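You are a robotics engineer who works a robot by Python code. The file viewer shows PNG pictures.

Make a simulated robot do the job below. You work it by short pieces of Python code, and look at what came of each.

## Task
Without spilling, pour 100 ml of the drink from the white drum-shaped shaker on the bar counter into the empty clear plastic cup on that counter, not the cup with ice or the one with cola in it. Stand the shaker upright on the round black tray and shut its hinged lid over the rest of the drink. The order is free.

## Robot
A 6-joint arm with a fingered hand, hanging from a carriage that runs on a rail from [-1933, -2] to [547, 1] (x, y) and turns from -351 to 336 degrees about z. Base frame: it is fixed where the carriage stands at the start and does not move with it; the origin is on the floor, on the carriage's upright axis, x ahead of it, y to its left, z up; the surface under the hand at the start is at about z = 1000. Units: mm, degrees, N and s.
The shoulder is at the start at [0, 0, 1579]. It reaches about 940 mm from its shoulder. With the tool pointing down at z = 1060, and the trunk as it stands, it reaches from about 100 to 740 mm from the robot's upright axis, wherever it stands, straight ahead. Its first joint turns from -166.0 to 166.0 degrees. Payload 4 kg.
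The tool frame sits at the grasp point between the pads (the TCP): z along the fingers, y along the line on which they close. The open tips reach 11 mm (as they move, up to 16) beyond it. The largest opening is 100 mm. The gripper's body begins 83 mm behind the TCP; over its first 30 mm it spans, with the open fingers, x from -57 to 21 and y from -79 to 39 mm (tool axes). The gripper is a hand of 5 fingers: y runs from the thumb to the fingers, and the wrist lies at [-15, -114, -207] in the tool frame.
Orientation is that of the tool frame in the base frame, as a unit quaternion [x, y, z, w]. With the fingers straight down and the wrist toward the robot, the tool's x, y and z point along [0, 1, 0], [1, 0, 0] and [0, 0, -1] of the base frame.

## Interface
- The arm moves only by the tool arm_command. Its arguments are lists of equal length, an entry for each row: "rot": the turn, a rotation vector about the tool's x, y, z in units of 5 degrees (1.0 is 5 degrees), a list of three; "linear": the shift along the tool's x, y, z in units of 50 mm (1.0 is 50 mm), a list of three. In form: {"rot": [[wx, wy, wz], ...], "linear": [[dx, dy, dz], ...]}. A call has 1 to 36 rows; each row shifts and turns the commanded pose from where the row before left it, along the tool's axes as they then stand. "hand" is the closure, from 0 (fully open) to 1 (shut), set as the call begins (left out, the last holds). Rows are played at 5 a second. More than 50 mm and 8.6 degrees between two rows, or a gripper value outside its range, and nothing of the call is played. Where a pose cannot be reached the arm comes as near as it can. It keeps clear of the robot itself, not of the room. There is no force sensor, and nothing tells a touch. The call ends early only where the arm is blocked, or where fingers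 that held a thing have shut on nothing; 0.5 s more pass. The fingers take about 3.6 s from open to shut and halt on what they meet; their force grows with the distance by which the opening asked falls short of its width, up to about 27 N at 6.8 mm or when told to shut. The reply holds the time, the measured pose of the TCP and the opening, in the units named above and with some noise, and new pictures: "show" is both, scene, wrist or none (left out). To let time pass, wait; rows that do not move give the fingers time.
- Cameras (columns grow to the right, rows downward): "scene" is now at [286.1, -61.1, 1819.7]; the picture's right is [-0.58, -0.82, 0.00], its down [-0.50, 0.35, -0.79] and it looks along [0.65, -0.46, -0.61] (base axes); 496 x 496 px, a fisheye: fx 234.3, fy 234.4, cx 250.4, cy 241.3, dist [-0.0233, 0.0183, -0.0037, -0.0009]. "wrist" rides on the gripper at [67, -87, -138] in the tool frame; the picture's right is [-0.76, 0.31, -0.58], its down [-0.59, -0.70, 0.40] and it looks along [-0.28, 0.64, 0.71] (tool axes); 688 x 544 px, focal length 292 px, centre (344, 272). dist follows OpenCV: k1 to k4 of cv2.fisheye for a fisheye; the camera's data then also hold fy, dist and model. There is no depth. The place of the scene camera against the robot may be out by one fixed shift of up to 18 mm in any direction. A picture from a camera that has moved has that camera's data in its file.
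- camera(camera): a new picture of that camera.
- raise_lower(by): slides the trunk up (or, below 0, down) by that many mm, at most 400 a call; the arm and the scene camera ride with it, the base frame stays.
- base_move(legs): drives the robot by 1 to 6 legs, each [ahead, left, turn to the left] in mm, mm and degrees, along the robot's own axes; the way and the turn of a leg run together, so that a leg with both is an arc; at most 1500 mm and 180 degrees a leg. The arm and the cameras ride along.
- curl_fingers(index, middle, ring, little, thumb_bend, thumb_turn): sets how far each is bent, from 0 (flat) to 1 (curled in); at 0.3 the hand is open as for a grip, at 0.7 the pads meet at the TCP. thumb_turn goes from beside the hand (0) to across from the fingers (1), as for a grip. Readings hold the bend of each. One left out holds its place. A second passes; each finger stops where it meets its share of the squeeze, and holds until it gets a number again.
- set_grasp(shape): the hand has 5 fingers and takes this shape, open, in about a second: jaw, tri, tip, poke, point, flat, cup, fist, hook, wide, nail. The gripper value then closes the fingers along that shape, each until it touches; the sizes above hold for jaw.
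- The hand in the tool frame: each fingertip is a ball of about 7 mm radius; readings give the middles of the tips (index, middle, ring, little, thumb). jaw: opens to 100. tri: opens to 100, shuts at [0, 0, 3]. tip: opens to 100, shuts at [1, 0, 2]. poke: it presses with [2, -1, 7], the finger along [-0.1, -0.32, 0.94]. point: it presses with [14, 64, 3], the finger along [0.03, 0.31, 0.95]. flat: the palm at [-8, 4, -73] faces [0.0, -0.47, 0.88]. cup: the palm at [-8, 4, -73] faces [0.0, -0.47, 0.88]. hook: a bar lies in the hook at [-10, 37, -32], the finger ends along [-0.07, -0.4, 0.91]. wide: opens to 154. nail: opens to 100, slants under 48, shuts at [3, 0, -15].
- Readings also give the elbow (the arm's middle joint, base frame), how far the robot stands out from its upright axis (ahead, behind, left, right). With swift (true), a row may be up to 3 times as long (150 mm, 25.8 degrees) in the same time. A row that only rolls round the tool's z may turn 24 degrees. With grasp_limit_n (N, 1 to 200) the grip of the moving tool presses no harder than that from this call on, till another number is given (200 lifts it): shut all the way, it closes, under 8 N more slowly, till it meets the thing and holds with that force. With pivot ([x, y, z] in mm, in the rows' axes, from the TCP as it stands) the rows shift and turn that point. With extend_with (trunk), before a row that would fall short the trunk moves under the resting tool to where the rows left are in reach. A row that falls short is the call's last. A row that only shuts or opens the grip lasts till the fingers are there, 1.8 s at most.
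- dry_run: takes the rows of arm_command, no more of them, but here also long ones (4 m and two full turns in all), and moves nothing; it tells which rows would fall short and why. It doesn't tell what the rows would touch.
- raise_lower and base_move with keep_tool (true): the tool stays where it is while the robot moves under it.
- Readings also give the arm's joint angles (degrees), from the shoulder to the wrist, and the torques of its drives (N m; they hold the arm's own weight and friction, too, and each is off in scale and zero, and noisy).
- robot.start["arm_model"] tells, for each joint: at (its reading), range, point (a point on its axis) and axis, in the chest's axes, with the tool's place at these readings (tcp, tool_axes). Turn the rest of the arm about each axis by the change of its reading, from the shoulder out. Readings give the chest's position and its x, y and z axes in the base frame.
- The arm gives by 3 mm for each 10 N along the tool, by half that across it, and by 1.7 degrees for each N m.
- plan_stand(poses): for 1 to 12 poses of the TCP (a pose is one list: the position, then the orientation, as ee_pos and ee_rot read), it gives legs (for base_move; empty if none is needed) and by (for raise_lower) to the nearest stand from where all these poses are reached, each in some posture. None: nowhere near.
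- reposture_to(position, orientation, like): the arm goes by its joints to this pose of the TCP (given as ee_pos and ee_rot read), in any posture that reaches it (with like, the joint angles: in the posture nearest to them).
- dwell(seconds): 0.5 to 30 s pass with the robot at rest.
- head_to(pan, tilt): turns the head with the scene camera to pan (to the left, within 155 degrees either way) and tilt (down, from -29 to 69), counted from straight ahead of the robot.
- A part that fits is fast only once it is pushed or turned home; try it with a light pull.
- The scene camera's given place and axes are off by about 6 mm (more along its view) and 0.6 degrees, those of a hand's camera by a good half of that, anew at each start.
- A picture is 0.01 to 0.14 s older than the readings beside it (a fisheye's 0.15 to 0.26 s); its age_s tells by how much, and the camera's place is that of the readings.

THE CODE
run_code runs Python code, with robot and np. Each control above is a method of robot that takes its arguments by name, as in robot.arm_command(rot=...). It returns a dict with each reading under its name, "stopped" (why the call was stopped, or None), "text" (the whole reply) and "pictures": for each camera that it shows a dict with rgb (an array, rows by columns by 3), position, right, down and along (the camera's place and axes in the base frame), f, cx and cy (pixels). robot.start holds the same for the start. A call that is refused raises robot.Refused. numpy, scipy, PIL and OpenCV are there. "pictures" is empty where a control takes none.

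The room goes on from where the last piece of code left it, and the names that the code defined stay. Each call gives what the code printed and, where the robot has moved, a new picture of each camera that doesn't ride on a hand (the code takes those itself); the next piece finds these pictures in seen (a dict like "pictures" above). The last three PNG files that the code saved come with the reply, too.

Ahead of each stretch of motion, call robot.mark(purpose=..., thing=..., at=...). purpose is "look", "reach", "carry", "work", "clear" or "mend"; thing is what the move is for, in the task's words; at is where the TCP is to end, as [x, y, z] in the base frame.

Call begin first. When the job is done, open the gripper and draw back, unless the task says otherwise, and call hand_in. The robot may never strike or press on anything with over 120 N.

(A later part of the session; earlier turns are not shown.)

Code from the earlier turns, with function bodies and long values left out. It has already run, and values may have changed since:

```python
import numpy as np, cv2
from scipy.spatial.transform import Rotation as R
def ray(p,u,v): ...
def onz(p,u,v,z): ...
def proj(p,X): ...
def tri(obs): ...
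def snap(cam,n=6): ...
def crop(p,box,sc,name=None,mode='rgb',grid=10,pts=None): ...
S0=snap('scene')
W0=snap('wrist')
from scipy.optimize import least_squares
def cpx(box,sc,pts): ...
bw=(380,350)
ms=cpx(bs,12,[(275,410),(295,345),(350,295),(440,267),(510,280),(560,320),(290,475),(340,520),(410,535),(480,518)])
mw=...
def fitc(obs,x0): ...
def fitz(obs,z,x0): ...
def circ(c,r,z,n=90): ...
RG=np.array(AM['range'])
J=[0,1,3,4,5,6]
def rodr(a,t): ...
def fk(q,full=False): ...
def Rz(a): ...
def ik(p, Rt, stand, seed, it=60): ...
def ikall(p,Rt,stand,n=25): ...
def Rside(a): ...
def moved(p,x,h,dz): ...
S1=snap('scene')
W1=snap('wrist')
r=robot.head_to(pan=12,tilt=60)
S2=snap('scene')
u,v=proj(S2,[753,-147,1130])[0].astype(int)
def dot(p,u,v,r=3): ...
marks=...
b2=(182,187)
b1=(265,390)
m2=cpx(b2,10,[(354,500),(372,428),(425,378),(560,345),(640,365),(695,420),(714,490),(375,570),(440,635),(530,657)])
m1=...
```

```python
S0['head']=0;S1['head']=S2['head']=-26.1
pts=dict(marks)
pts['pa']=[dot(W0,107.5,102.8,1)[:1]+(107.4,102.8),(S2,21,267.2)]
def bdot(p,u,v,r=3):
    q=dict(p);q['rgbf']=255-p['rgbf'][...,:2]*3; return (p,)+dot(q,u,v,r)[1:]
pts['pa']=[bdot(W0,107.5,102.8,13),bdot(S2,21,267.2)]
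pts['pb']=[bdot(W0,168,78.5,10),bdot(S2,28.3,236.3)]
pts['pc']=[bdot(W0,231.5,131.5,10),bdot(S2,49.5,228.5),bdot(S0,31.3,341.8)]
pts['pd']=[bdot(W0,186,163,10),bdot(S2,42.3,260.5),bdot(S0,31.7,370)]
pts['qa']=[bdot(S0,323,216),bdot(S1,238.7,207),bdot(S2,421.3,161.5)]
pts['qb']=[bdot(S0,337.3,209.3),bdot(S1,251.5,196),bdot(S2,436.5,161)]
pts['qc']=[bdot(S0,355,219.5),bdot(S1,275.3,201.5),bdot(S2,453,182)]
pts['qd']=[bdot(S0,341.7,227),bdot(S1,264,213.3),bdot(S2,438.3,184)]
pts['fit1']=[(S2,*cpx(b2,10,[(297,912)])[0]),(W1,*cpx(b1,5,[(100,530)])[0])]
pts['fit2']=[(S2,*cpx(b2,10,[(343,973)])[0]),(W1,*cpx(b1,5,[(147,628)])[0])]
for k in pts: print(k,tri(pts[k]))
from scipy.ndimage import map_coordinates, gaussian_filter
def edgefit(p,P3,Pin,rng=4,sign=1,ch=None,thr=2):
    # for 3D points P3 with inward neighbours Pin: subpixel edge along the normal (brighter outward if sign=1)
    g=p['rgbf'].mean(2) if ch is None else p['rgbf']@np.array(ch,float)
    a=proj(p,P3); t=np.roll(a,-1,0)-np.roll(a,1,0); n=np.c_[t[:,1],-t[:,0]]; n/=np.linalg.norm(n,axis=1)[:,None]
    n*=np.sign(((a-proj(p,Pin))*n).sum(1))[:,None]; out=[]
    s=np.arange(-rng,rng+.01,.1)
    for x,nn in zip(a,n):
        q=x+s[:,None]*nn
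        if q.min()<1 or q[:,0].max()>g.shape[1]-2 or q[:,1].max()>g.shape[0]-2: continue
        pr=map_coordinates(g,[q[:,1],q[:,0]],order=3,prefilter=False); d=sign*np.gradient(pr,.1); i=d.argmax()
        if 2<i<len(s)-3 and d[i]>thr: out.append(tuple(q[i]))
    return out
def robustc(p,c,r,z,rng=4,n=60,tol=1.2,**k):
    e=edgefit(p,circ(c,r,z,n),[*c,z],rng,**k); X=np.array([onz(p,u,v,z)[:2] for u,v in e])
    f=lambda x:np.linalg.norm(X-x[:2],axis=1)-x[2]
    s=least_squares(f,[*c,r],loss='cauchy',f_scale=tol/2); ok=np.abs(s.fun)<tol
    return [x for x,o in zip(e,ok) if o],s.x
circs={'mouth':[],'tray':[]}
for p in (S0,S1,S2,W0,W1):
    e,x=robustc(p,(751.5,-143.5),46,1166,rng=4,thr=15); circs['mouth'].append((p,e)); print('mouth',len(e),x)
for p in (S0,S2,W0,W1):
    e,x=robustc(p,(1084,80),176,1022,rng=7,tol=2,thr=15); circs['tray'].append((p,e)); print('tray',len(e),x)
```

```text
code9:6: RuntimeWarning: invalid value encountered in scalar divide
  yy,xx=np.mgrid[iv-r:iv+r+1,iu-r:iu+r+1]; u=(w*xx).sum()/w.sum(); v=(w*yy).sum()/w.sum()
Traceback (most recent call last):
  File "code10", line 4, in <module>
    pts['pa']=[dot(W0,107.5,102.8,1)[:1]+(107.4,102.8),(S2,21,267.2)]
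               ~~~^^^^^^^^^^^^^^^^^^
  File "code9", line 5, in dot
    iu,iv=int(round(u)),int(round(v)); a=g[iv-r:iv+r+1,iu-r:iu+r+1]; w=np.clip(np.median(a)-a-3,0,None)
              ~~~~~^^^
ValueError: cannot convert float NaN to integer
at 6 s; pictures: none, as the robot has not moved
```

```python
def bdot(p,u,v,r=3):
    q=dict(p);q['rgbf']=255-p['rgbf'][...,:1]*2; return (p,)+dot(q,u,v,r)[1:]
pts['pa']=[bdot(W0,107.5,102.8,13),bdot(S2,21,267.2)]
pts['pb']=[bdot(W0,168,78.5,10),bdot(S2,28.3,236.3)]
pts['pc']=[bdot(W0,231.5,131.5,10),bdot(S2,49.5,228.5),bdot(S0,31.3,341.8)]
pts['pd']=[bdot(W0,186,163,10),bdot(S2,42.3,260.5),bdot(S0,31.7,370)]
pts['qa']=[bdot(S0,323,216),bdot(S1,238.7,207),bdot(S2,421.3,161.5)]
pts['qb']=[bdot(S0,337.3,209.3),bdot(S1,251.5,196),bdot(S2,436.5,161)]
pts['qc']=[bdot(S0,355,219.5),bdot(S1,275.3,201.5),bdot(S2,453,182)]
pts['qd']=[bdot(S0,341.7,227),bdot(S1,264,213.3),bdot(S2,438.3,184)]
pts['fit1']=[(S2,*cpx(b2,10,[(297,912)])[0]),(W1,*cpx(b1,5,[(100,530)])[0])]
pts['fit2']=[(S2,*cpx(b2,10,[(343,973)])[0]),(W1,*cpx(b1,5,[(147,628)])[0])]
for k in pts: print(k,tri(pts[k]))
from scipy.ndimage import map_coordinates, gaussian_filter
def edgefit(p,P3,Pin,rng=4,sign=1,ch=None,thr=2):
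    g=p['rgbf'].mean(2) if ch is None else p['rgbf']@np.array(ch,float)
    a=proj(p,P3); t=np.roll(a,-1,0)-np.roll(a,1,0); n=np.c_[t[:,1],-t[:,0]]; n/=np.linalg.norm(n,axis=1)[:,None]
    n*=np.sign(((a-proj(p,Pin))*n).sum(1))[:,None]; out=[]
    s=np.arange(-rng,rng+.01,.1)
    for x,nn in zip(a,n):
        q=x+s[:,None]*nn
        if q.min()<1 or q[:,0].max()>g.shape[1]-2 or q[:,1].max()>g.shape[0]-2: continue
        pr=map_coordinates(g,[q[:,1],q[:,0]],order=3,prefilter=False); d=sign*np.gradient(pr,.1); i=d.argmax()
        if 2<i<len(s)-3 and d[i]>thr: out.append(tuple(q[i]))
    return out
def robustc(p,c,r,z,rng=4,n=60,tol=1.2,**k):
    e=edgefit(p,circ(c,r,z,n),[*c,z],rng,**k); X=np.array([onz(p,u,v,z)[:2] for u,v in e])
    f=lambda x:np.linalg.norm(X-x[:2],axis=1)-x[2]
    s=least_squares(f,[*c,r],loss='cauchy',f_scale=tol/2); ok=np.abs(s.fun)<tol
    return [x for x,o in zip(e,ok) if o],s.x
circs={'mouth':[],'tray':[]}
for p in (S0,S1,S2,W0,W1):
    e,x=robustc(p,(751.5,-143.5),46,1166,rng=4,thr=15); circs['mouth'].append((p,e)); print('mouth',len(e),x)
for p in (S0,S2,W0,W1):
    e,x=robustc(p,(1084,80),176,1022,rng=7,tol=2,thr=15); circs['tray'].append((p,e)); print('tray',len(e),x)
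```

```text
m1 (array([ 521.03,   56.3 , 1000.59]), [array([-0. ,  0.1]), array([ 0.2, -0.1])])
m2 (array([ 514.  , -218.11, 1016.31]), [array([-0.2, -0.1]), array([0.1, 0. ]), array([0.1, 0.1])])
m3 (array([ 515.75, -466.71, 1018.06]), [array([-0.2, -0.1]), array([-0. , -0.1]), array([0.1, 0.2])])
m4 (array([ 520.73, -712.82, 1014.59]), [array([-0.2, -0.1]), array([ 0.1, -0.1]), array([0.1, 0.3])])
m5 (array([ 487.86, -974.46, 1016.47]), [array([-0.3,  0. ]), array([ 0. , -0.2]), array([0.1, 0.3])])
pa (array([ 875.  ,  743.21, 1096.17]), [array([-0.5,  0.4]), array([-0. , -0.3])])
pb (array([1023.38,  743.35, 1095.91]), [array([-0.2,  0. ]), array([ 0. , -0.1])])
pc (array([1026.63,  596.59, 1093.01]), [array([0.3, 0.5]), array([ 0.5, -0.2]), array([-0.6,  0.2])])
pd (array([ 877.39,  596.73, 1093.43]), [array([0.1, 0.6]), array([ 0.3, -0.3]), array([-0.4,  0.2])])
qa (array([ 1009.71, -1128.24,  1093.35]), [array([-0. ,  0.1]), array([-0.2, -0.5]), array([-0. ,  0.3])])
qb (array([ 1001.47, -1262.67,  1103.97]), [array([-0.1,  0.1]), array([-0. , -0.4]), array([-0.1,  0.3])])
qc (array([  855.35, -1269.9 ,  1099.05]), [array([-0.1, -0. ]), array([-0. , -0.3]), array([-0. ,  0.3])])
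qd (array([  851.79, -1112.83,  1102.67]), [array([-0. ,  0.2]), array([-0.2, -0.3]), array([0.1, 0.2])])
fit1 (array([ 715.9 ,  -51.37, 1017.46]), [array([-0.2,  0.3]), array([ 0.7, -0.7])])
fit2 (array([ 693.03,  -62.69, 1021.25]), [array([ 0. , -0.1]), array([-0.1,  0.2])])
mouth 38 [ 753.42 -144.43   45.77]
mouth 38 [ 751.88 -142.32   45.85]
mouth 45 [ 752.94 -142.44   45.88]
mouth 49 [ 752.64 -142.28   44.81]
mouth 44 [ 749.35 -144.65   45.64]
tray 47 [1084.94   81.33  174.92]
tray 27 [1085.07   86.94  176.75]
tray 21 [1072.94   86.34  181.74]
tray 53 [1079.14   82.92  174.24]
at 6 s; pictures: none, as the robot has not moved
```

```python
CAL=np.zeros(15)
def cor(p,x=None):
    x=CAL if x is None else x
    q=dict(p); M=np.c_[p['right'],p['down'],p['along']]; U,_,Vt=np.linalg.svd(M); M=U@Vt
    sc=p.get('model')=='fisheye'; o=x[:6] if sc else x[6:12]
    q['position']=p['position']+M@o[3:]+(Rz(p.get('head',0))@x[12:15] if sc else 0)
    M=M@R.from_rotvec(np.radians(o[:3])).as_matrix(); q['right'],q['down'],q['along']=M.T
    return q
def rays(p,uv):
    uv=np.atleast_2d(np.array(uv,float))
    if p.get('model')=='fisheye':
        x=(uv[:,0]-p['cx'])/p['f']; y=(uv[:,1]-p['cy'])/p['fy']; td=np.hypot(x,y); k=p['dist']; t=td.copy()
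        for _ in range(6): t-=(t*(1+k[0]*t**2+k[1]*t**4+k[2]*t**6+k[3]*t**8)-td)/(1+3*k[0]*t**2+5*k[1]*t**4+7*k[2]*t**6+9*k[3]*t**8)
        d=np.c_[np.sin(t)*x/td,np.sin(t)*y/td,np.cos(t)]
    else:
        d=np.c_[(uv[:,0]-p['cx'])/p['f'],(uv[:,1]-p['cy'])/p['f'],np.ones(len(uv))]; d/=np.linalg.norm(d,axis=1)[:,None]
    return d@np.array([p['right'],p['down'],p['along']])
def onzs(p,uv,z):
    d=rays(p,uv); return p['position']+d*((z-p['position'][2])/d[:,2])[:,None]
cinit={'mouth':[751,-143,1166,45.5],'tray':[1080,82,1022,175]}
def BA():
    global CAL
    keys=list(pts); ck=list(circs)
    x0=np.r_[CAL,1000,np.concatenate([tri(pts[k])[0] for k in keys]),np.concatenate([cinit[k] for k in ck])]
    sg=np.array([.5,.5,.5,4,4,8,.3,.3,.3,2.5,2.5,4,7,7,7])
    def f(x):
        cc={}
        def C(p):
            if id(p) not in cc: cc[id(p)]=cor(p,x[:15])
            return cc[id(p)]
        r=[x[:15]/sg,[(x[15]-1000)/3]]; i=16
        for k in keys:
            X=x[i:i+3];i+=3
            for p,u,v in pts[k]: r.append((proj(C(p),X)[0]-[u,v])/(.8 if k[0]=='f' else .3))
            if k[0]=='m': r.append([(X[2]-x[15])/.5])
        for k in ck:
            c=x[i:i+4];i+=4
            for p,e in circs[k]:
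                X=onzs(C(p),e,c[2]); mmpx=np.linalg.norm(c[:3]-p['position'])/p['f']
                r.append((np.linalg.norm(X[:,:2]-c[:2],axis=1)-c[3])/mmpx/(.35*np.sqrt(len(e)/5)))
        return np.concatenate(r)
    s=least_squares(f,x0,loss='soft_l1'); CAL=s.x[:15]; print('cost',s.cost,'CAL',CAL,'z',s.x[15]); i=16;out={}
    for k in keys: out[k]=s.x[i:i+3];i+=3
    for k in ck: out[k]=s.x[i:i+4];i+=4
    return out
B=BA();print(B)
c=B['mouth'][:2]
def axdist(p,uv,c):
    d=rays(p,uv); o=p['position']; t=((c-o[:2])@d[:,:2].T)/(d[:,:2]**2).sum(1); X=o+d*t[:,None]
    return np.c_[np.linalg.norm(X[:,:2]-c,axis=1),X[:,2]]
print('W1',axdist(cor(W1),cpx(b1,5,[(260,657),(330,685),(420,720),(530,765)]),c))
print('W0',axdist(cor(W0),cpx(bw,7,[(260,722),(350,730),(450,737),(600,742)]),c))
print('S1',axdist(cor(S1),cpx((90,350),11,[(350,750),(440,790),(520,822),(720,280),(790,360),(850,430)]),c))
print('S2',axdist(cor(S2),cpx(b2,10,[(255,670),(290,760),(320,850),(842,650),(835,740)]),c))
print('latch',tri([(cor(S2),*cpx(b2,10,[(398,365)])[0]),(cor(S1),*cpx((90,350),11,[(177,352)])[0]),(cor(W0),*cpx(bw,7,[(597,238)])[0])]))
print('hinge',[onz(cor(W1),*cpx(b1,5,[(905,650)])[0],z) for z in (1170,1175,1180)])
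P=np.vstack([circ(c,B['mouth'][3],B['mouth'][2]),circ(c,53,B['mouth'][2]),circ(c,60,1152),circ(c,80,1005),circ(c,80,1135)])
crop(W1,(265,390,565,544),5,'a.png','st',pts=proj(cor(W1),P))
crop(W0,(380,350,570,490),7,'b.png','st',pts=proj(cor(W0),P))
crop(S2,(182,187,292,302),10,'c.png','st',pts=proj(cor(S2),P))
```

```text
cost 77.31503874021597 CAL [-0.5  -0.29  0.23  6.57 -2.12  5.58 -0.33 -0.08 -0.06 -1.58  1.74 -2.52 -2.36  1.34 -4.77] z 1001.189257667508
{'m1': array([ 513.84,   56.56, 1001.23]), 'm2': array([ 511.65, -217.91, 1001.2 ]), 'm3': array([ 513.47, -468.48, 1001.19]), 'm4': array([ 517.7 , -711.89, 1001.17]), 'm5': array([ 484.9 , -972.81, 1001.18]), 'pa': array([ 874.28,  745.55, 1089.79]), 'pb': array([1022.74,  744.79, 1089.04]), 'pc': array([1024.47,  597.73, 1087.36]), 'pd': array([ 875.41,  598.32, 1087.88]), 'qa': array([ 1000.49, -1117.08,  1081.25]), 'qb': array([  990.85, -1247.23,  1092.15]), 'qc': array([  849.88, -1262.27,  1083.32]), 'qd': array([  847.56, -1109.19,  1086.47]), 'fit1': array([ 708.79,  -50.62, 1012.25]), 'fit2': array([ 686.67,  -62.31, 1017.45]), 'mouth': array([ 744.68, -142.55, 1165.62,   45.39]), 'tray': array([1077.98,   84.6 , 1012.97,  177.08])}
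W1 [[  83.44 1000.05]
 [  83.07 1036.03]
 [  82.48 1076.08]
 [  82.23 1117.98]]
W0 [[  80.39  998.76]
 [  80.97 1037.64]
 [  81.05 1077.3 ]
 [  79.78 1130.91]]
S1 [[  80.2  1122.1 ]
 [  80.77 1073.85]
 [  80.86 1025.87]
 [  83.09 1097.57]
 [  80.82 1036.26]
 [  77.76  974.26]]
S2 [[  79.66 1130.66]
 [  79.47 1074.13]
 [  80.84 1009.62]
 [  80.77 1100.1 ]
 [  81.71 1042.89]]
latch (array([ 794.75, -116.25, 1161.35]), [array([-0.3, -0.2]), array([0.4, 0.1]), array([ 0.1, -0.1])])
hinge [array([ 686.35, -178.76, 1170.  ]), array([ 688.29, -172.83, 1175.  ]), array([ 690.23, -166.89, 1180.  ])]
at 6 s; pictures: a.png, b.png, c.png
```

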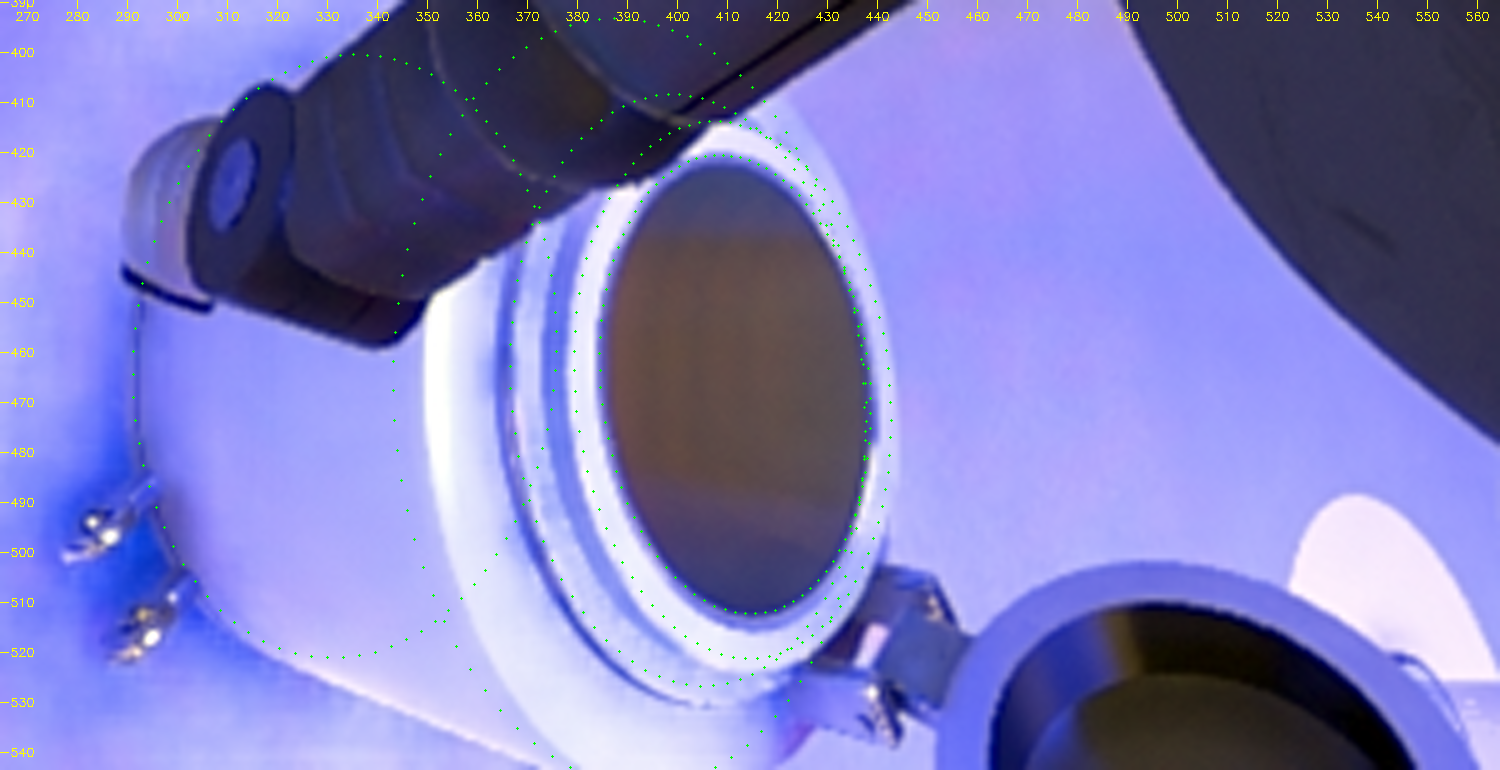

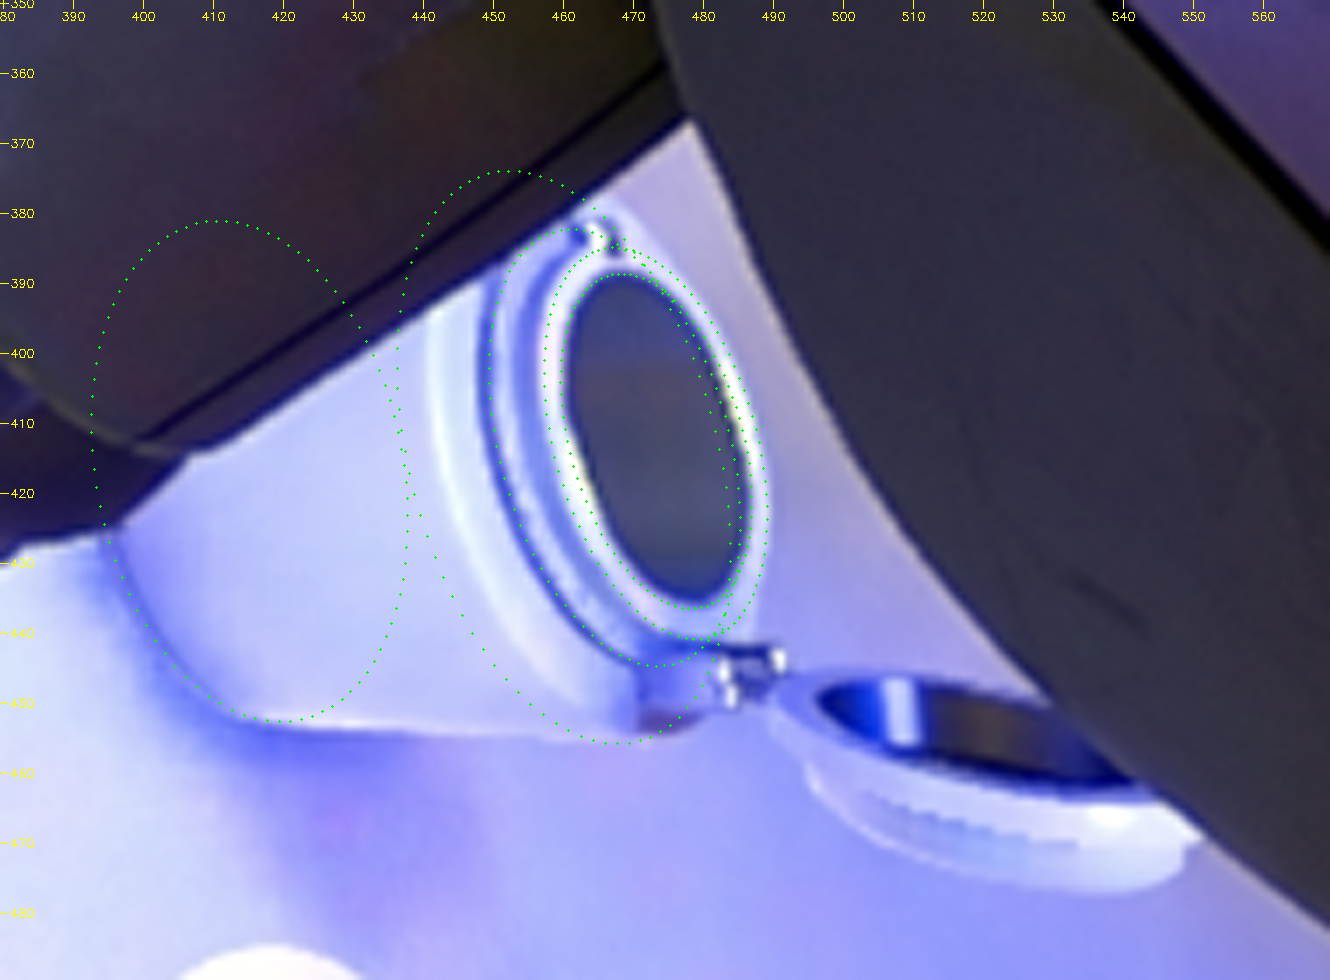

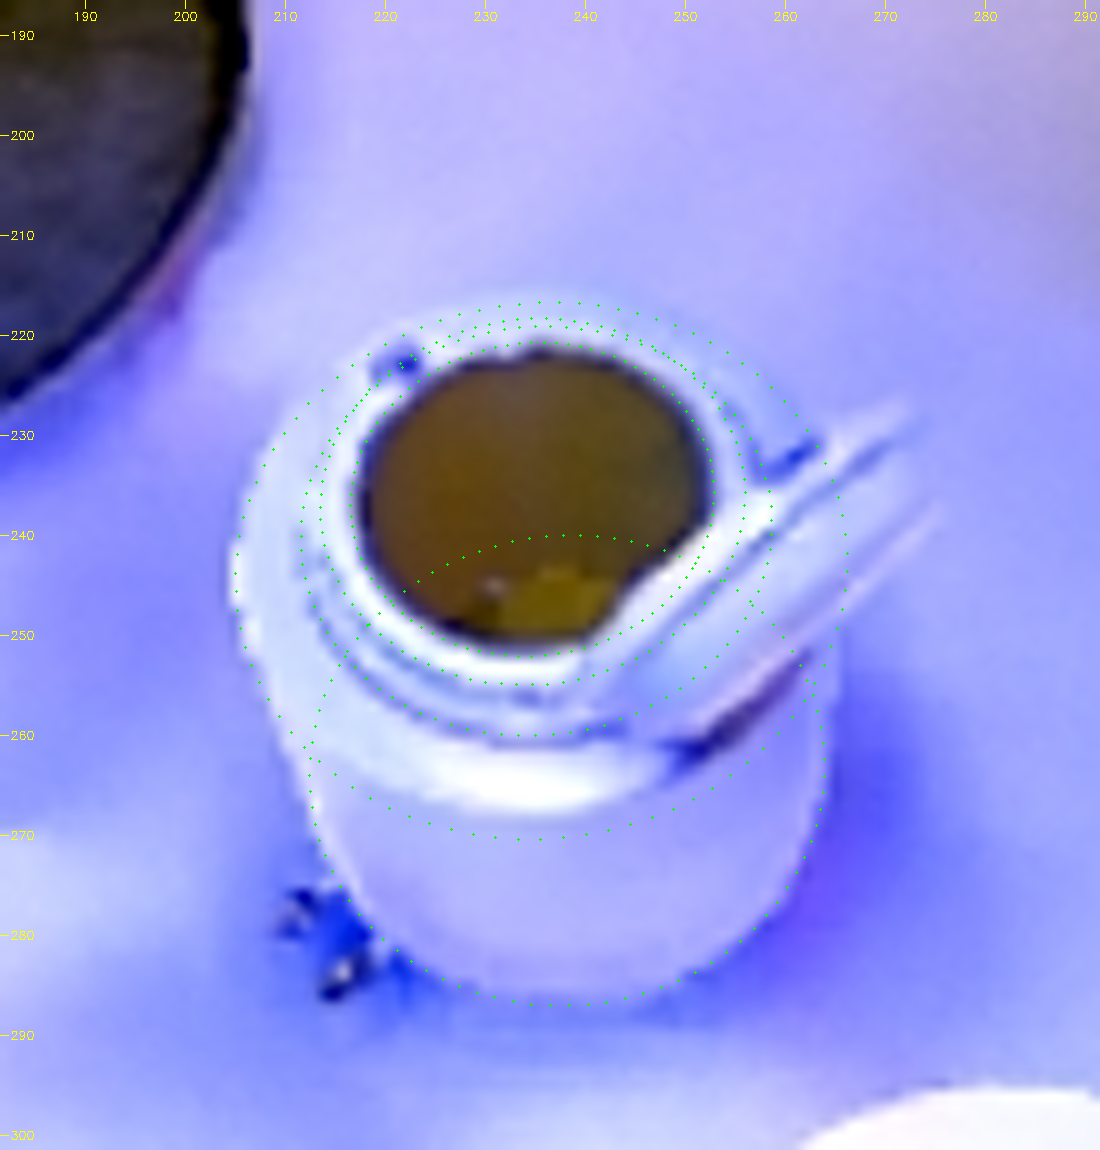

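```python
from scipy.interpolate import CubicSpline, PchipInterpolator
from scipy.spatial.transform import Slerp
def state(n=4):
    rs=[robot.camera(camera='wrist') for _ in range(n)]
    if 'ee_pos' not in rs[0]: return None
    r=dict(rs[-1]); r['p']=np.mean([x['ee_pos'] for x in rs],0); r['R']=R.from_quat([x['ee_rot'] for x in rs]).mean().as_matrix()
    r['q']=np.mean([x['joint angles'] for x in rs],0); r['tau']=np.mean([x['joint torques'] for x in rs],0)
    r['stand']=np.r_[np.mean([x['chest position'] for x in rs],0),np.mean([x['robot x, y, heading'][2] for x in rs])]
    return r
st=state(); print(robot.camera(camera='wrist').keys())
def rows(p0,Ra,path):
    lin=[];rot=[]
    for p,Rb in path:
        lin.append((Ra.T@(p-p0)/50).tolist()); rot.append((np.degrees(R.from_matrix(Ra.T@Rb).as_rotvec())/5).tolist()); p0,Ra=p,Rb
    return dict(rot=rot,linear=lin)
def mkpath(wps,n,ts=None,ease=True):
    P=np.array([w[0] for w in wps],float); Rs=R.from_matrix([w[1] for w in wps])
    if ts is None:
        d=np.hypot(np.linalg.norm(np.diff(P,axis=0),axis=1),4*np.degrees((Rs[:-1].inv()*Rs[1:]).magnitude())); ts=np.r_[0,np.cumsum(d)]/d.sum()
    s=np.arange(1,n+1)/n
    if ease: s=s-np.sin(2*np.pi*s)/(2*np.pi)*(ease if ease is not True else .7)
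    s=np.clip(s,0,1); f=PchipInterpolator(ts,P); g=Slerp(ts,Rs)
    return [(f(t),g(min(t,ts[-1])).as_matrix()) for t in s]
HB=np.array([[x,y,z] for x in(-58,-15,24) for y,z in [(-68,11),(67,11),(70,-40),(40,-85),(-70,-60),(-79,-113),(-20,-127),(0,-73)]]+[[67+a,-87+b,-138+c_] for a in(-25,25) for b in(-25,25) for c_ in(-25,25)],float)
def armcheck(path,stand,q,cs=None,show=1):
    out=[]
    for i,(p,Rm) in enumerate(path):
        q,e=ik(p,Rm,stand,q); _,_,pt,_=fk(q,True); pt=pt@Rz(stand[3]).T+stand[:3]
        sp=[(pt[2]+(pt[3]-pt[2])*t,60) for t in np.linspace(0,1,5)]+[(pt[4],52),(pt[5],40)]+[(x,0) for x in HB@Rm.T+p]
        zc=min(x[2]-r for x,r in sp)-1000; dd=999
        if cs is not None:
            for cc,rr,zt in cs: dd=min(dd,min(np.hypot(max(np.linalg.norm(x[:2]-cc)-rr,0),max(x[2]-zt,0))-r for x,r in sp))
        out.append(q)
        if i%show==0 or i==len(path)-1 or e>1: print(i,p.round(),q[J].round(),'err %.1f floor %.0f obj %.0f'%(e,zc,dd))
    return q
SC=B['mouth'][:2].copy(); AL=42; Rg=Rside(AL)
def az(a): return np.array([np.cos(np.radians(a)),np.sin(np.radians(a)),0])
ppre=np.r_[SC,1105]-125*az(AL-8)
if st:
    Rm=Slerp([0,1],R.from_matrix([st['R'],Rg]))
    path=mkpath([(st['p'],st['R']),(np.array([640,20,1260]),Rm(.35).as_matrix()),(np.array([545,-150,1170]),Rm(.8).as_matrix()),(ppre,Rg)],26)
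    armcheck(path,st['stand'],st['q'],[(SC,81,1166),(SC-85*az(28)[:2],62,1295)])
    rw=rows(st['p'],st['R'],path); print(np.linalg.norm(rw['rot'],axis=1).max()*5,np.linalg.norm(rw['linear'],axis=1).max()*50)
    print(robot.dry_run(**rw)['text']); print(np.array(st['fingertips'])@Rg.T+ppre)
```

```text
dict_keys(['stopped', 'text', 'taken', 'pictures'])
at 6 s; pictures: none, as the robot has not moved
```

```python
def orth(M): U,_,Vt=np.linalg.svd(M); return U@Vt
def camM(p): return orth(np.c_[p['right'],p['down'],p['along']])
Rs0=R.from_quat([2**-.5,2**-.5,0,0]).as_matrix()
WR=Rs0.T@camM(W0); WP=Rs0.T@(W0['position']-np.array([567.4,343.6,1427.1])); print(WP,WR)
print([robot.camera(camera='wrist')['pictures']['wrist']['position'] for _ in range(3)])
def toolof(w):
    Rm=camM(w)@WR.T; return w['position']-Rm@WP,Rm
print(toolof(W1),r['ee_pos'],R.from_quat(r['ee_rot']).as_matrix())
def state(r):
    s=dict(r); s['p'],s['R']=toolof(robot.camera(camera='wrist')['pictures']['wrist']); s['q']=np.array(r['joint angles'])
    s['stand']=np.r_[r['chest position'],r['robot x, y, heading'][2]]; return s
st=state(r)
Rm=Slerp([0,1],R.from_matrix([st['R'],Rg]))
path=mkpath([(st['p'],st['R']),(np.array([640,20,1260]),Rm(.35).as_matrix()),(np.array([545,-150,1170]),Rm(.8).as_matrix()),(ppre,Rg)],26)
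armcheck(path,st['stand'],st['q'],[(SC,81,1166),(SC-85*az(28)[:2],62,1295)])
rw=rows(st['p'],st['R'],path); print(np.linalg.norm(rw['rot'],axis=1).max()*5,np.linalg.norm(rw['linear'],axis=1).max()*50)
print(robot.dry_run(**rw)['text']); print(np.array(st['fingertips'])@Rg.T+ppre)
```

```text
[  67.2  -86.2 -137.8] [[-0.76 -0.59 -0.28]
 [ 0.31 -0.7   0.64]
 [-0.58  0.4   0.71]]
[array([ 799.7,  157.9, 1455.1]), array([ 799.7,  157.9, 1455.1]), array([ 799.7,  157.9, 1455.1])]
(array([ 847.67,   59.57, 1317.87]), array([[ 0.44,  0.9 , -0.  ],
       [ 0.9 , -0.44, -0.  ],
       [-0.  ,  0.  , -1.  ]])) [847.7, 60.0, 1316.7] [[ 0.44  0.9   0.  ]
 [ 0.9  -0.44 -0.  ]
 [-0.    0.   -1.  ]]
0 [ 839.   59. 1316.] [ -30.   57.   86.  -43. -115.   65.] err 4.8 floor 239 obj 121
1 [ 830.   59. 1315.] [ -30.   55.   90.  -40. -115.   63.] err 8.3 floor 228 obj 122
2 [ 819.   59. 1312.] [ -31.   53.   94.  -37. -115.   61.] err 12.0 floor 216 obj 122
3 [ 805.   58. 1310.] [ -31.   50.   99.  -34. -115.   59.] err 16.0 floor 201 obj 122
4 [ 788.   57. 1306.] [ -30.   47.  105.  -30. -115.   56.] err 20.0 floor 185 obj 123
5 [ 767.   54. 1302.] [ -30.   44.  111.  -26. -115.   54.] err 23.4 floor 166 obj 126
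6 [ 744.   51. 1296.] [ -30.   39.  118.  -22. -115.   52.] err 25.0 floor 146 obj 115
7 [ 718.   46. 1289.] [ -29.   35.  125.  -18. -115.   50.] err 23.2 floor 125 obj 95
8 [ 691.   39. 1281.] [ -28.   29.  133.  -12. -115.   47.] err 16.0 floor 104 obj 74
9 [ 665.   31. 1272.] [ -26.   23.  139.   -6. -115.   44.] err 1.4 floor 83 obj 57
10 [ 642.   21. 1261.] [ -24.   17.  145.    1. -111.   40.] err 0.0 floor 64 obj 45
11 [ 620.    5. 1249.] [ -23.    9.  147.   16. -104.   30.] err 13.7 floor 48 obj 34
12 [ 599.  -20. 1236.] [ -22.    3.  147.   43. -100.    7.] err 36.6 floor 41 obj 23
13 [ 579.  -51. 1221.] [ -17.    3.  147.   75. -104.  -21.] err 40.4 floor 40 obj 22
14 [ 563.  -84. 1207.] [  -5.    3.  147.   84. -115.  -42.] err 44.0 floor 41 obj 14
15 [ 552. -114. 1192.] [   7.    4.  143.   84. -115.  -53.] err 107.6 floor 42 obj 6
16 [ 546. -139. 1178.] [  17.    5.  137.   84. -115.  -60.] err 167.7 floor 43 obj 2
17 [ 546. -156. 1165.] [  24.    6.  132.   84. -115.  -64.] err 211.8 floor 44 obj 3
18 [ 556. -170. 1153.] [  27.    8.  126.   84. -115.  -67.] err 242.5 floor 46 obj 0
19 [ 570. -182. 1142.] [  29.   10.  120.   84. -115.  -72.] err 267.6 floor 50 obj 0
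20 [ 586. -191. 1132.] [  29.   13.  114.   84. -115.  -75.] err 289.1 floor 55 obj 0
21 [ 601. -197. 1124.] [  30.   15.  108.   84. -115.  -79.] err 307.7 floor 61 obj 0
22 [ 614. -203. 1118.] [  30.   18.  102.   84. -115.  -82.] err 323.3 floor 59 obj 0
23 [ 624. -207. 1113.] [  30.   19.   98.   84. -115.  -84.] err 336.2 floor 54 obj 4
24 [ 633. -210. 1109.] [  30.   21.   94.   84. -115.  -87.] err 347.2 floor 50 obj 9
25 [ 641. -212. 1105.] [  31.   23.   90.   84. -115.  -89.] err 357.3 floor 47 obj 10
6.744947741047644 39.53497488846616
would fall short: row 2, 4, 5, 6, 8, 16, 17, 18, 19, 20, 21, 22, 23, 24, 25, 26 (row 2: joint 5 at its end (1 is at the shoulder); short by 11.0 mm and 1.0 degrees; another posture of the arm reaches the last pose; with extend_with the robot looks for a place from which the rows are in reach)
fingertips at the last pose, as now bent (base frame): [[678.0, -252.0, 1109.0], [682.0, -250.0, 1092.0], [679.0, -253.0, 1075.0], [661.0, -264.0, 1060.0], [605.0, -165.0, 1103.0]]
[[ 678.26 -253.62 1110.9 ]
 [ 681.61 -251.96 1094.3 ]
 [ 679.73 -255.26 1076.6 ]
 [ 661.29 -265.41 1062.1 ]
 [ 604.72 -168.06 1104.9 ]]
at 6 s; pictures: scene
```

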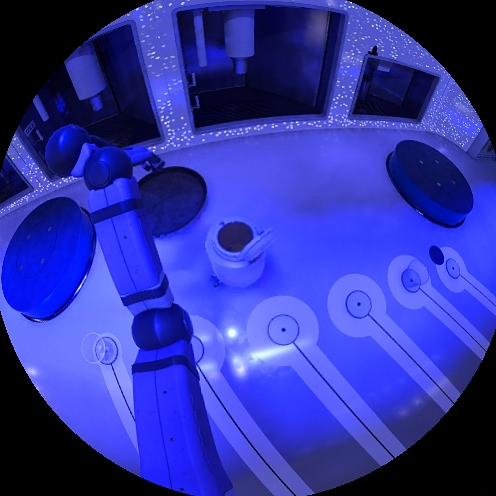

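```python
from scipy.optimize import minimize
WP=np.array([67,-86.7,-138.0])
def fkw(q,stand):
    t,Rm,pt,_=fk(q,True); Rb=Rz(stand[3]); return Rb@t+stand[:3],orth(Rb@Rm),pt@Rb.T+stand[:3]
def clear(q,stand,cs):
    p,Rm,pt=fkw(q,stand)
    X=np.vstack([pt[2]+(pt[3]-pt[2])*np.linspace(0,1,5)[:,None],pt[4],pt[5],HB@Rm.T+p]); rr=np.r_[[60]*5,52,40,np.zeros(len(HB))]
    return (X[:,2]-rr).min()-1000,min((np.hypot(np.maximum(np.linalg.norm(X[:,:2]-cc,axis=1)-r_,0),np.maximum(X[:,2]-zt,0))-rr).min() for cc,r_,zt in cs),p
def jpath(st,pe,Re,qe,cs,n,margin=45,fl=45):
    qa=st['q'];stand=st['stand']
    def Q(x,s):
        a=qa+(qe-qa)/3;b=qa+(qe-qa)*2/3;a[J]+=x[:6];b[J]+=x[6:]; s=s[:,None]
        return (1-s)**3*qa+3*s*(1-s)**2*a+3*s*s*(1-s)*b+s**3*qe
    def f(x):
        qs=Q(x,np.linspace(0,1,16)); cl=[clear(q,stand,cs) for q in qs]; P=np.array([c[2] for c in cl])
        return np.r_[x*.15,[max(0,fl-c[0]) for c in cl],[max(0,margin-c[1]) for c in cl],np.diff(P,axis=0).ravel()*.08,(np.maximum(0,qs-(RG[:,1]-5))+np.maximum(0,RG[:,0]+3-qs))[1:,J].ravel()*3]
    x=least_squares(f,np.zeros(12),diff_step=None,max_nfev=40).x
    s=np.arange(1,n+1)/n; s=s-.7*np.sin(2*np.pi*s)/(2*np.pi)
    pa,Ra,_=fkw(qa,stand);pb,Rb,_=fkw(qe,stand);ra=R.from_matrix(st['R']@Ra.T).as_rotvec();rb=R.from_matrix(Re@Rb.T).as_rotvec()
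    out=[]
    for t,q in zip(s,Q(x,s)):
        p,Rm,_=fkw(q,stand); out.append((p+(1-t)*(st['p']-pa)+t*(pe-pb),R.from_rotvec((1-t)*ra+t*rb).as_matrix()@Rm))
    return out
OBS=[(SC,81,1166),(SC-85*az(28)[:2],45,1295),(np.array([543,335]),48,1075)]
AL=40;Rg=Rside(AL);ppre=np.r_[SC,1100]-115*az(AL-8)
qs=ikall(ppre,Rg,st['stand']);print(qs)
path=jpath(st,ppre,Rg,qs[0],OBS,28)
armcheck(path,st['stand'],st['q'],OBS)
rw=rows(st['p'],st['R'],path); print(np.linalg.norm(rw['rot'],axis=1).max()*5,np.linalg.norm(rw['linear'],axis=1).max()*50)
print(robot.dry_run(**rw)['text'])
```

```text
[array([ 33.33,   0.75,   0.  ,  94.06, -62.51,  -2.23,  94.26])]
0 [ 849.   54. 1319.] [ -30.   58.   84.  -46. -114.   67.] err 0.0 floor 247 obj 133
1 [ 851.   47. 1321.] [ -29.   58.   85.  -47. -113.   68.] err 0.0 floor 243 obj 128
2 [ 852.   39. 1323.] [ -28.   57.   86.  -47. -112.   68.] err 0.0 floor 240 obj 123
3 [ 854.   29. 1326.] [ -27.   56.   88.  -48. -111.   68.] err 0.0 floor 235 obj 117
4 [ 856.   16. 1329.] [ -25.   55.   90.  -49. -109.   69.] err 0.0 floor 229 obj 108
5 [ 858.   -1. 1332.] [ -23.   54.   92.  -49. -107.   69.] err 0.0 floor 223 obj 96
6 [ 859.  -22. 1335.] [ -21.   53.   95.  -50. -104.   70.] err 0.0 floor 216 obj 83
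7 [ 860.  -49. 1339.] [ -17.   52.   97.  -50. -100.   71.] err 0.0 floor 208 obj 69
8 [ 859.  -80. 1341.] [-14.  50.  99. -50. -96.  72.] err 0.0 floor 199 obj 55
9 [ 857. -116. 1342.] [ -9.  48. 101. -50. -91.  73.] err 0.0 floor 189 obj 46
10 [ 852. -156. 1342.] [ -5.  46. 102. -47. -86.  72.] err 0.0 floor 178 obj 43
11 [ 844. -198. 1338.] [  1.  45. 102. -51. -80.  78.] err 0.0 floor 171 obj 44
12 [ 832. -242. 1331.] [  6.  42. 102. -50. -74.  80.] err 0.0 floor 160 obj 45
13 [ 817. -284. 1321.] [ 11.  40. 102. -49. -67.  81.] err 0.0 floor 148 obj 59
14 [ 799. -321. 1306.] [ 16.  37. 101. -49. -60.  83.] err 0.0 floor 135 obj 70
15 [ 779. -351. 1286.] [ 21.  34. 100. -48. -53.  85.] err 0.0 floor 122 obj 68
16 [ 759. -370. 1263.] [ 25.  31.  99. -48. -46.  87.] err 0.0 floor 109 obj 72
17 [ 740. -378. 1238.] [ 28.  27.  97. -49. -39.  88.] err 0.0 floor 95 obj 78
18 [ 723. -375. 1213.] [ 30.  23.  96. -50. -33.  90.] err 0.0 floor 83 obj 80
19 [ 709. -363. 1188.] [ 32.  20.  96. -51. -27.  91.] err 0.0 floor 72 obj 67
20 [ 697. -344. 1166.] [ 33.  16.  95. -53. -22.  92.] err 0.0 floor 63 obj 47
21 [ 687. -320. 1148.] [ 34.  13.  94. -55. -17.  92.] err 0.0 floor 56 obj 25
22 [ 678. -296. 1134.] [ 34.  10.  94. -56. -13.  93.] err 0.0 floor 50 obj 5
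23 [ 670. -273. 1123.] [ 34.   7.  94. -58. -10.  93.] err 0.0 floor 46 obj 0
24 [ 663. -253. 1114.] [ 34.   5.  94. -59.  -8.  94.] err 0.0 floor 43 obj 0
25 [ 657. -234. 1108.] [ 34.   4.  94. -60.  -6.  94.] err 0.0 floor 37 obj 0
26 [ 652. -219. 1104.] [ 34.   2.  94. -62.  -4.  94.] err 0.0 floor 29 obj 12
27 [ 647. -203. 1100.] [ 33.   1.  94. -63.  -2.  94.] err 0.0 floor 22 obj 24
5.913271407167588 45.87285440952903
every row is in reach
fingertips at the last pose, as now bent (base frame): [[683.0, -244.0, 1104.0], [687.0, -243.0, 1087.0], [684.0, -245.0, 1070.0], [666.0, -255.0, 1055.0], [613.0, -155.0, 1098.0]]
at 6 s; pictures: scene
```

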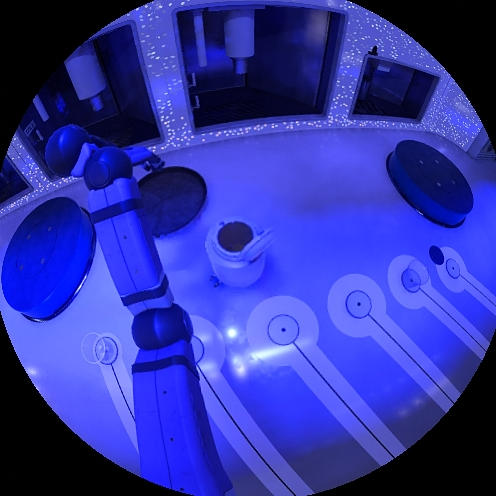

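```python
def clear(q,stand,cs):
    p,Rm,pt=fkw(q,stand)
    X=np.vstack([pt[2]+(pt[3]-pt[2])*np.linspace(0,1,5)[:,None],pt[4],pt[5],HB@Rm.T+p]); rr=np.r_[[55,50,50,50,48],52,40,np.zeros(len(HB))]
    def sd(cc,r_,zt,zb=0):
        a=np.linalg.norm(X[:,:2]-cc,axis=1)-r_; b=np.maximum(X[:,2]-zt,zb-X[:,2]); return (np.hypot(np.maximum(a,0),np.maximum(b,0))+np.minimum(np.maximum(a,b),0)-rr).min()
    return (X[:,2]-rr).min()-1000,min(sd(*c) for c in cs),p
def armcheck(path,stand,q,cs,show=1):
    for i,(p,Rm) in enumerate(path):
        q,e=ik(p,Rm,stand,q); a,b,_=clear(q,stand,cs)
        if i%show==0 or i==len(path)-1 or e>1: print(i,p.round(),q[J].round(),'err %.1f floor %.0f obj %.0f'%(e,a,b))
    return q
def jpath(st,pe,Re,qe,cs,n,margin=45,fl=35,x0=None):
    qa=st['q'];stand=st['stand']
    def Q(x,s):
        a=qa+(qe-qa)/3;b=qa+(qe-qa)*2/3;a[J]+=x[:6];b[J]+=x[6:]; s=s[:,None]
        return (1-s)**3*qa+3*s*(1-s)**2*a+3*s*s*(1-s)*b+s**3*qe
    def f(x):
        qs=Q(x,np.linspace(0,1,30)); cl=[clear(q,stand,cs) for q in qs]; P=np.array([c[2] for c in cl])
        return np.r_[x*.1,[max(0,fl-c[0]) for c in cl],[max(0,margin-c[1]) for c in cl],np.diff(P,axis=0).ravel()*.1,(np.maximum(0,qs-(RG[:,1]-5))+np.maximum(0,RG[:,0]+5-qs))[1:,J].ravel()*3]
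    x=least_squares(f,np.zeros(12) if x0 is None else np.array(x0,float),max_nfev=40).x
    sd=np.linspace(0,1,200);F=[fkw(q,stand) for q in Q(x,sd)]
    d=np.hypot(np.linalg.norm(np.diff([a[0] for a in F],axis=0),axis=1),5*np.linalg.norm(np.diff(Q(x,sd),axis=0),axis=1)); d=np.r_[0,np.cumsum(d)]/d.sum()
    s=np.arange(1,n+1)/n; s=np.interp(s-.7*np.sin(2*np.pi*s)/(2*np.pi),d,sd)
    pa,Ra,_=fkw(qa,stand);pb,Rb,_=fkw(qe,stand);ra=R.from_matrix(st['R']@Ra.T).as_rotvec();rb=R.from_matrix(Re@Rb.T).as_rotvec()
    out=[]
    for t,q in zip(s,Q(x,s)):
        p,Rm,_=fkw(q,stand); out.append((p+(1-t)*(st['p']-pa)+t*(pe-pb),R.from_rotvec((1-t)*ra+t*rb).as_matrix()@Rm))
    return out
OBS=[(SC,81,1166),(SC-80*az(28)[:2],62,1295,1170),(np.array([543,335]),48,1075)]
ppre=np.r_[SC,1100]-120*az(AL-8)
qs=ikall(ppre,Rg,st['stand'])
path=jpath(st,ppre,Rg,qs[0],OBS,28,margin=40,x0=[-25,-40,50,0,0,0,-10,-50,40,0,0,0])
armcheck(path,st['stand'],st['q'],OBS)
rw=rows(st['p'],st['R'],path); print(np.linalg.norm(rw['rot'],axis=1).max()*5,np.linalg.norm(rw['linear'],axis=1).max()*50)
print(robot.dry_run(**rw)['text'])
```

```text
0 [ 848.   64. 1312.] [ -30.   58.   84.  -46. -114.   68.] err 0.0 floor 248 obj 131
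1 [ 847.   70. 1305.] [ -31.   56.   85.  -47. -113.   68.] err 0.0 floor 240 obj 131
2 [ 846.   76. 1298.] [ -31.   55.   87.  -48. -111.   68.] err 0.0 floor 231 obj 131
3 [ 844.   83. 1288.] [ -31.   53.   89.  -49. -109.   69.] err 0.0 floor 219 obj 128
4 [ 841.   90. 1276.] [ -31.   50.   91.  -50. -106.   69.] err 0.0 floor 204 obj 126
5 [ 835.   98. 1261.] [ -31.   47.   94.  -51. -103.   70.] err 0.0 floor 187 obj 124
6 [ 826.  104. 1243.] [-30.  43.  98. -53. -99.  71.] err 0.0 floor 166 obj 118
7 [ 814.  108. 1223.] [-29.  38. 102. -54. -94.  72.] err 0.0 floor 144 obj 111
8 [ 796.  109. 1200.] [-28.  32. 107. -55. -89.  72.] err 0.0 floor 120 obj 99
9 [ 773.  105. 1178.] [-24.  27. 111. -65. -83.  81.] err 0.0 floor 102 obj 83
10 [ 746.   97. 1156.] [-21.  20. 116. -63. -76.  79.] err 0.0 floor 78 obj 86
11 [ 714.   85. 1136.] [-17.  13. 121. -64. -70.  81.] err 0.0 floor 61 obj 62
12 [ 681.   70. 1120.] [-12.   6. 125. -65. -63.  82.] err 0.0 floor 49 obj 47
13 [ 648.   55. 1110.] [ -5.  -1. 129. -66. -55.  84.] err 0.0 floor 42 obj 40
14 [ 618.   37. 1105.] [  3.  -8. 132. -66. -48.  86.] err 0.0 floor 41 obj 45
15 [ 594.   17. 1105.] [ 11. -15. 134. -66. -40.  88.] err 0.0 floor 44 obj 58
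16 [ 578.   -8. 1108.] [ 20. -19. 133. -66. -32.  90.] err 0.0 floor 46 obj 62
17 [ 571.  -40. 1110.] [ 28. -22. 131. -65. -24.  92.] err 0.0 floor 49 obj 46
18 [ 569.  -76. 1108.] [ 33. -22. 126. -65. -18.  93.] err 0.0 floor 48 obj 39
19 [ 573. -110. 1103.] [ 37. -20. 121. -64. -13.  94.] err 0.0 floor 44 obj 39
20 [ 580. -138. 1098.] [ 38. -16. 115. -64. -10.  95.] err 0.0 floor 38 obj 41
21 [ 590. -160. 1095.] [ 38. -13. 110. -64.  -7.  95.] err 0.0 floor 35 obj 42
22 [ 601. -176. 1094.] [ 38.  -9. 106. -64.  -6.  95.] err 0.0 floor 35 obj 43
23 [ 611. -186. 1094.] [ 37.  -7. 102. -63.  -5.  95.] err 0.0 floor 35 obj 42
24 [ 621. -194. 1095.] [ 36.  -4. 100. -63.  -4.  95.] err 0.0 floor 34 obj 41
25 [ 629. -199. 1097.] [ 36.  -2.  97. -63.  -3.  94.] err 0.0 floor 33 obj 40
26 [ 636. -203. 1098.] [ 35.  -1.  96. -63.  -3.  94.] err 0.0 floor 33 obj 39
27 [ 643. -206. 1100.] [ 34.   1.  94. -63.  -2.  94.] err 0.0 floor 33 obj 38
10.558887869543446 39.57264842631197
every row is in reach
fingertips at the last pose, as now bent (base frame): [[679.0, -246.0, 1104.0], [683.0, -245.0, 1087.0], [680.0, -248.0, 1070.0], [661.0, -258.0, 1055.0], [608.0, -158.0, 1098.0]]
at 6 s; pictures: scene
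```

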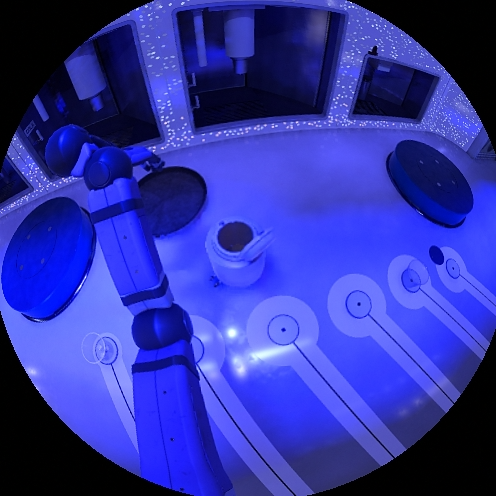

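```python
HB=np.array([[x,y,z] for x in(-58,-15,24) for y,z in [(-93,-6),(91,-6),(85,-50),(45,-85),(-85,-60),(-79,-113),(-20,-127),(0,-73)]]+[[67+a,-87+b,-138+c_] for a in(-25,25) for b in(-25,25) for c_ in(-25,25)],float)
ppre=np.r_[SC,1110]-115*az(AL-8)
qs=ikall(ppre,Rg,st['stand'])
path=jpath(st,ppre,Rg,qs[0],OBS,36,margin=40,fl=43,x0=[-25,-40,50,0,0,0,-10,-50,40,0,0,0])
armcheck(path,st['stand'],st['q'],OBS,show=2)
rw=rows(st['p'],st['R'],path); mr=np.linalg.norm(rw['rot'],axis=1).max()*5; print(mr)
d=robot.dry_run(**rw)['text'];print(d)
q=st['q'];cl=[]
for p,Rm in path: q,e=ik(p,Rm,st['stand'],q); cl.append(clear(q,st['stand'],OBS)[:2])
print(np.min(cl,0))
if mr<8.5 and d.startswith('every') and np.min(cl)>33:
    robot.mark(purpose='reach',thing='white drum-shaped shaker',at=ppre.round().tolist())
    r=robot.set_grasp(shape='wide')
    r=robot.arm_command(**rw); print(r['text']); st=state(r); print(st['p'],ppre,np.degrees(R.from_matrix(st['R'].T@Rg).as_rotvec()))
    S3=snap('scene');S3['head']=st['stand'][3];W3=snap('wrist')
    crop(S3,(170,200,340,400),7,'a.png','st'); crop(W3,(0,0,688,544),2,'b.png',grid=50)
```

```text
0 [ 848.   65. 1314.] [ -31.   58.   83.  -46. -114.   68.] err 0.0 floor 250 obj 131
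2 [ 848.   76. 1305.] [ -31.   56.   85.  -47. -112.   68.] err 0.0 floor 238 obj 133
4 [ 846.   90. 1293.] [ -31.   53.   88.  -48. -109.   69.] err 0.0 floor 222 obj 133
6 [ 841.  106. 1276.] [ -32.   49.   92.  -50. -104.   70.] err 0.0 floor 200 obj 130
8 [ 830.  121. 1251.] [-31.  43.  98. -53. -97.  71.] err 0.0 floor 170 obj 125
10 [ 808.  128. 1219.] [-30.  35. 104. -55. -89.  71.] err 0.0 floor 133 obj 114
12 [ 774.  123. 1184.] [-25.  27. 111. -63. -79.  78.] err 0.0 floor 100 obj 88
14 [ 729.  106. 1148.] [-19.  16. 118. -65. -69.  79.] err 0.0 floor 69 obj 88
16 [ 675.   81. 1120.] [-10.   6. 125. -68. -58.  82.] err 0.0 floor 48 obj 55
18 [ 621.   56. 1102.] [  1.  -5. 130. -71. -46.  85.] err 0.0 floor 41 obj 40
20 [ 579.   30. 1099.] [ 14. -15. 132. -73. -34.  88.] err 0.0 floor 43 obj 55
22 [ 560.  -10. 1104.] [ 28. -21. 130. -73. -22.  91.] err 0.0 floor 47 obj 56
24 [ 563.  -68. 1105.] [ 37. -21. 123. -71. -13.  94.] err 0.0 floor 48 obj 39
26 [ 576. -121. 1101.] [ 39. -16. 115. -69.  -8.  95.] err 0.0 floor 44 obj 43
28 [ 595. -157. 1100.] [ 38. -10. 108. -67.  -6.  96.] err 0.0 floor 42 obj 46
30 [ 613. -179. 1102.] [ 37.  -6. 103. -65.  -5.  96.] err 0.0 floor 41 obj 46
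32 [ 629. -192. 1105.] [ 35.  -3. 100. -64.  -4.  96.] err 0.0 floor 41 obj 48
34 [ 641. -200. 1108.] [ 34.  -0.  97. -63.  -3.  96.] err 0.0 floor 42 obj 51
35 [ 647. -203. 1110.] [ 33.   1.  96. -63.  -3.  96.] err 0.0 floor 43 obj 53
8.730945408929852
every row is in reach
fingertips at the last pose, as now bent (base frame): [[683.0, -244.0, 1114.0], [687.0, -243.0, 1097.0], [684.0, -245.0, 1080.0], [666.0, -256.0, 1065.0], [613.0, -155.0, 1108.0]]
[41.05 38.94]
at 6 s; pictures: scene
```

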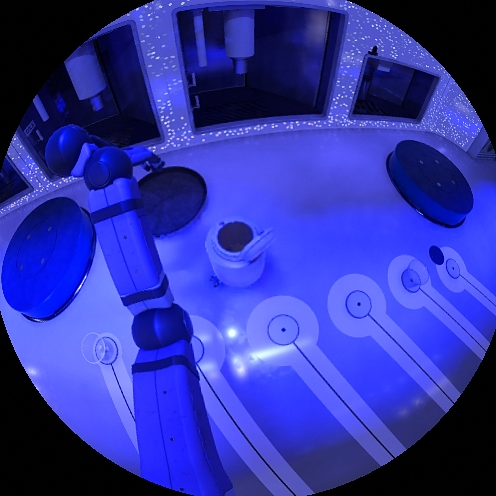

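```python
def resample(st,path,n,ease=.5):
    return mkpath([(st['p'],st['R'])]+path,n,ease=ease)
path=resample(st,path,36,.5)
rw=rows(st['p'],st['R'],path); mr=np.linalg.norm(rw['rot'],axis=1).max()*5; print(mr)
d=robot.dry_run(**rw)['text'];print(d)
if mr<8.5 and d.startswith('every'):
    robot.mark(purpose='reach',thing='white drum-shaped shaker',at=ppre.round().tolist())
    r=robot.set_grasp(shape='wide')
    r=robot.arm_command(**rw); print(r['text']); st=state(r); print(st['p'],ppre,np.degrees(R.from_matrix(st['R'].T@Rg).as_rotvec()))
    S3=snap('scene');S3['head']=st['stand'][3];W3=snap('wrist')
    crop(S3,(170,200,340,400),7,'a.png','st'); crop(W3,(0,0,688,544),2,'b.png',grid=50)
```

```text
7.090128065008687
every row is in reach
fingertips at the last pose, as now bent (base frame): [[683.0, -244.0, 1114.0], [687.0, -243.0, 1097.0], [684.0, -245.0, 1080.0], [666.0, -256.0, 1065.0], [613.0, -155.0, 1108.0]]
time_s: 15.2
ee_pos: [648.7, -200.1, 1109.1]
ee_rot: [0.663, 0.24, 0.666, -0.243]
opening: 153.6
shape: wide
bend: [0.1, 0.13, 0.09, 0.0, 0.0, 1.0]
fingertips: [[6.1, 83.2, -21.2], [-11.8, 84.0, -15.6], [-27.8, 85.0, -19.5], [-46.4, 75.8, -41.2], [-0.1, -85.1, -13.7]]
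joint angles: [33.1, 0.3, 0.0, 96.0, -62.1, -2.8, 95.9]
joint torques: [1.38, 7.48, 0.89, 6.67, 0.39, 1.04, 0.05]
elbow: [208.8, -36.5, 1096.1]
joints allow a turn about the tool's z of: [40.0, -50.0]
trunk travel left (down, up): [-422.0, 178.0]
robot x, y, heading: [185.6, 1.1, -26.1]
stands out: [582.0, 98.0, 98.0, 213.0]
chest position: [187.5, 0.2, 1469.1]
chest axes: [[0.899, -0.438, -0.0001], [0.438, 0.899, 0.0], [0.0001, -0.0001, 1.0]]
head pan, tilt: [12.1, 60.0]
[ 647.88 -200.31 1108.16] [ 647.16 -203.49 1110.  ] [ 0.26 -0.15 -0.14]
at 15 s; pictures: scene, a.png, b.png
```

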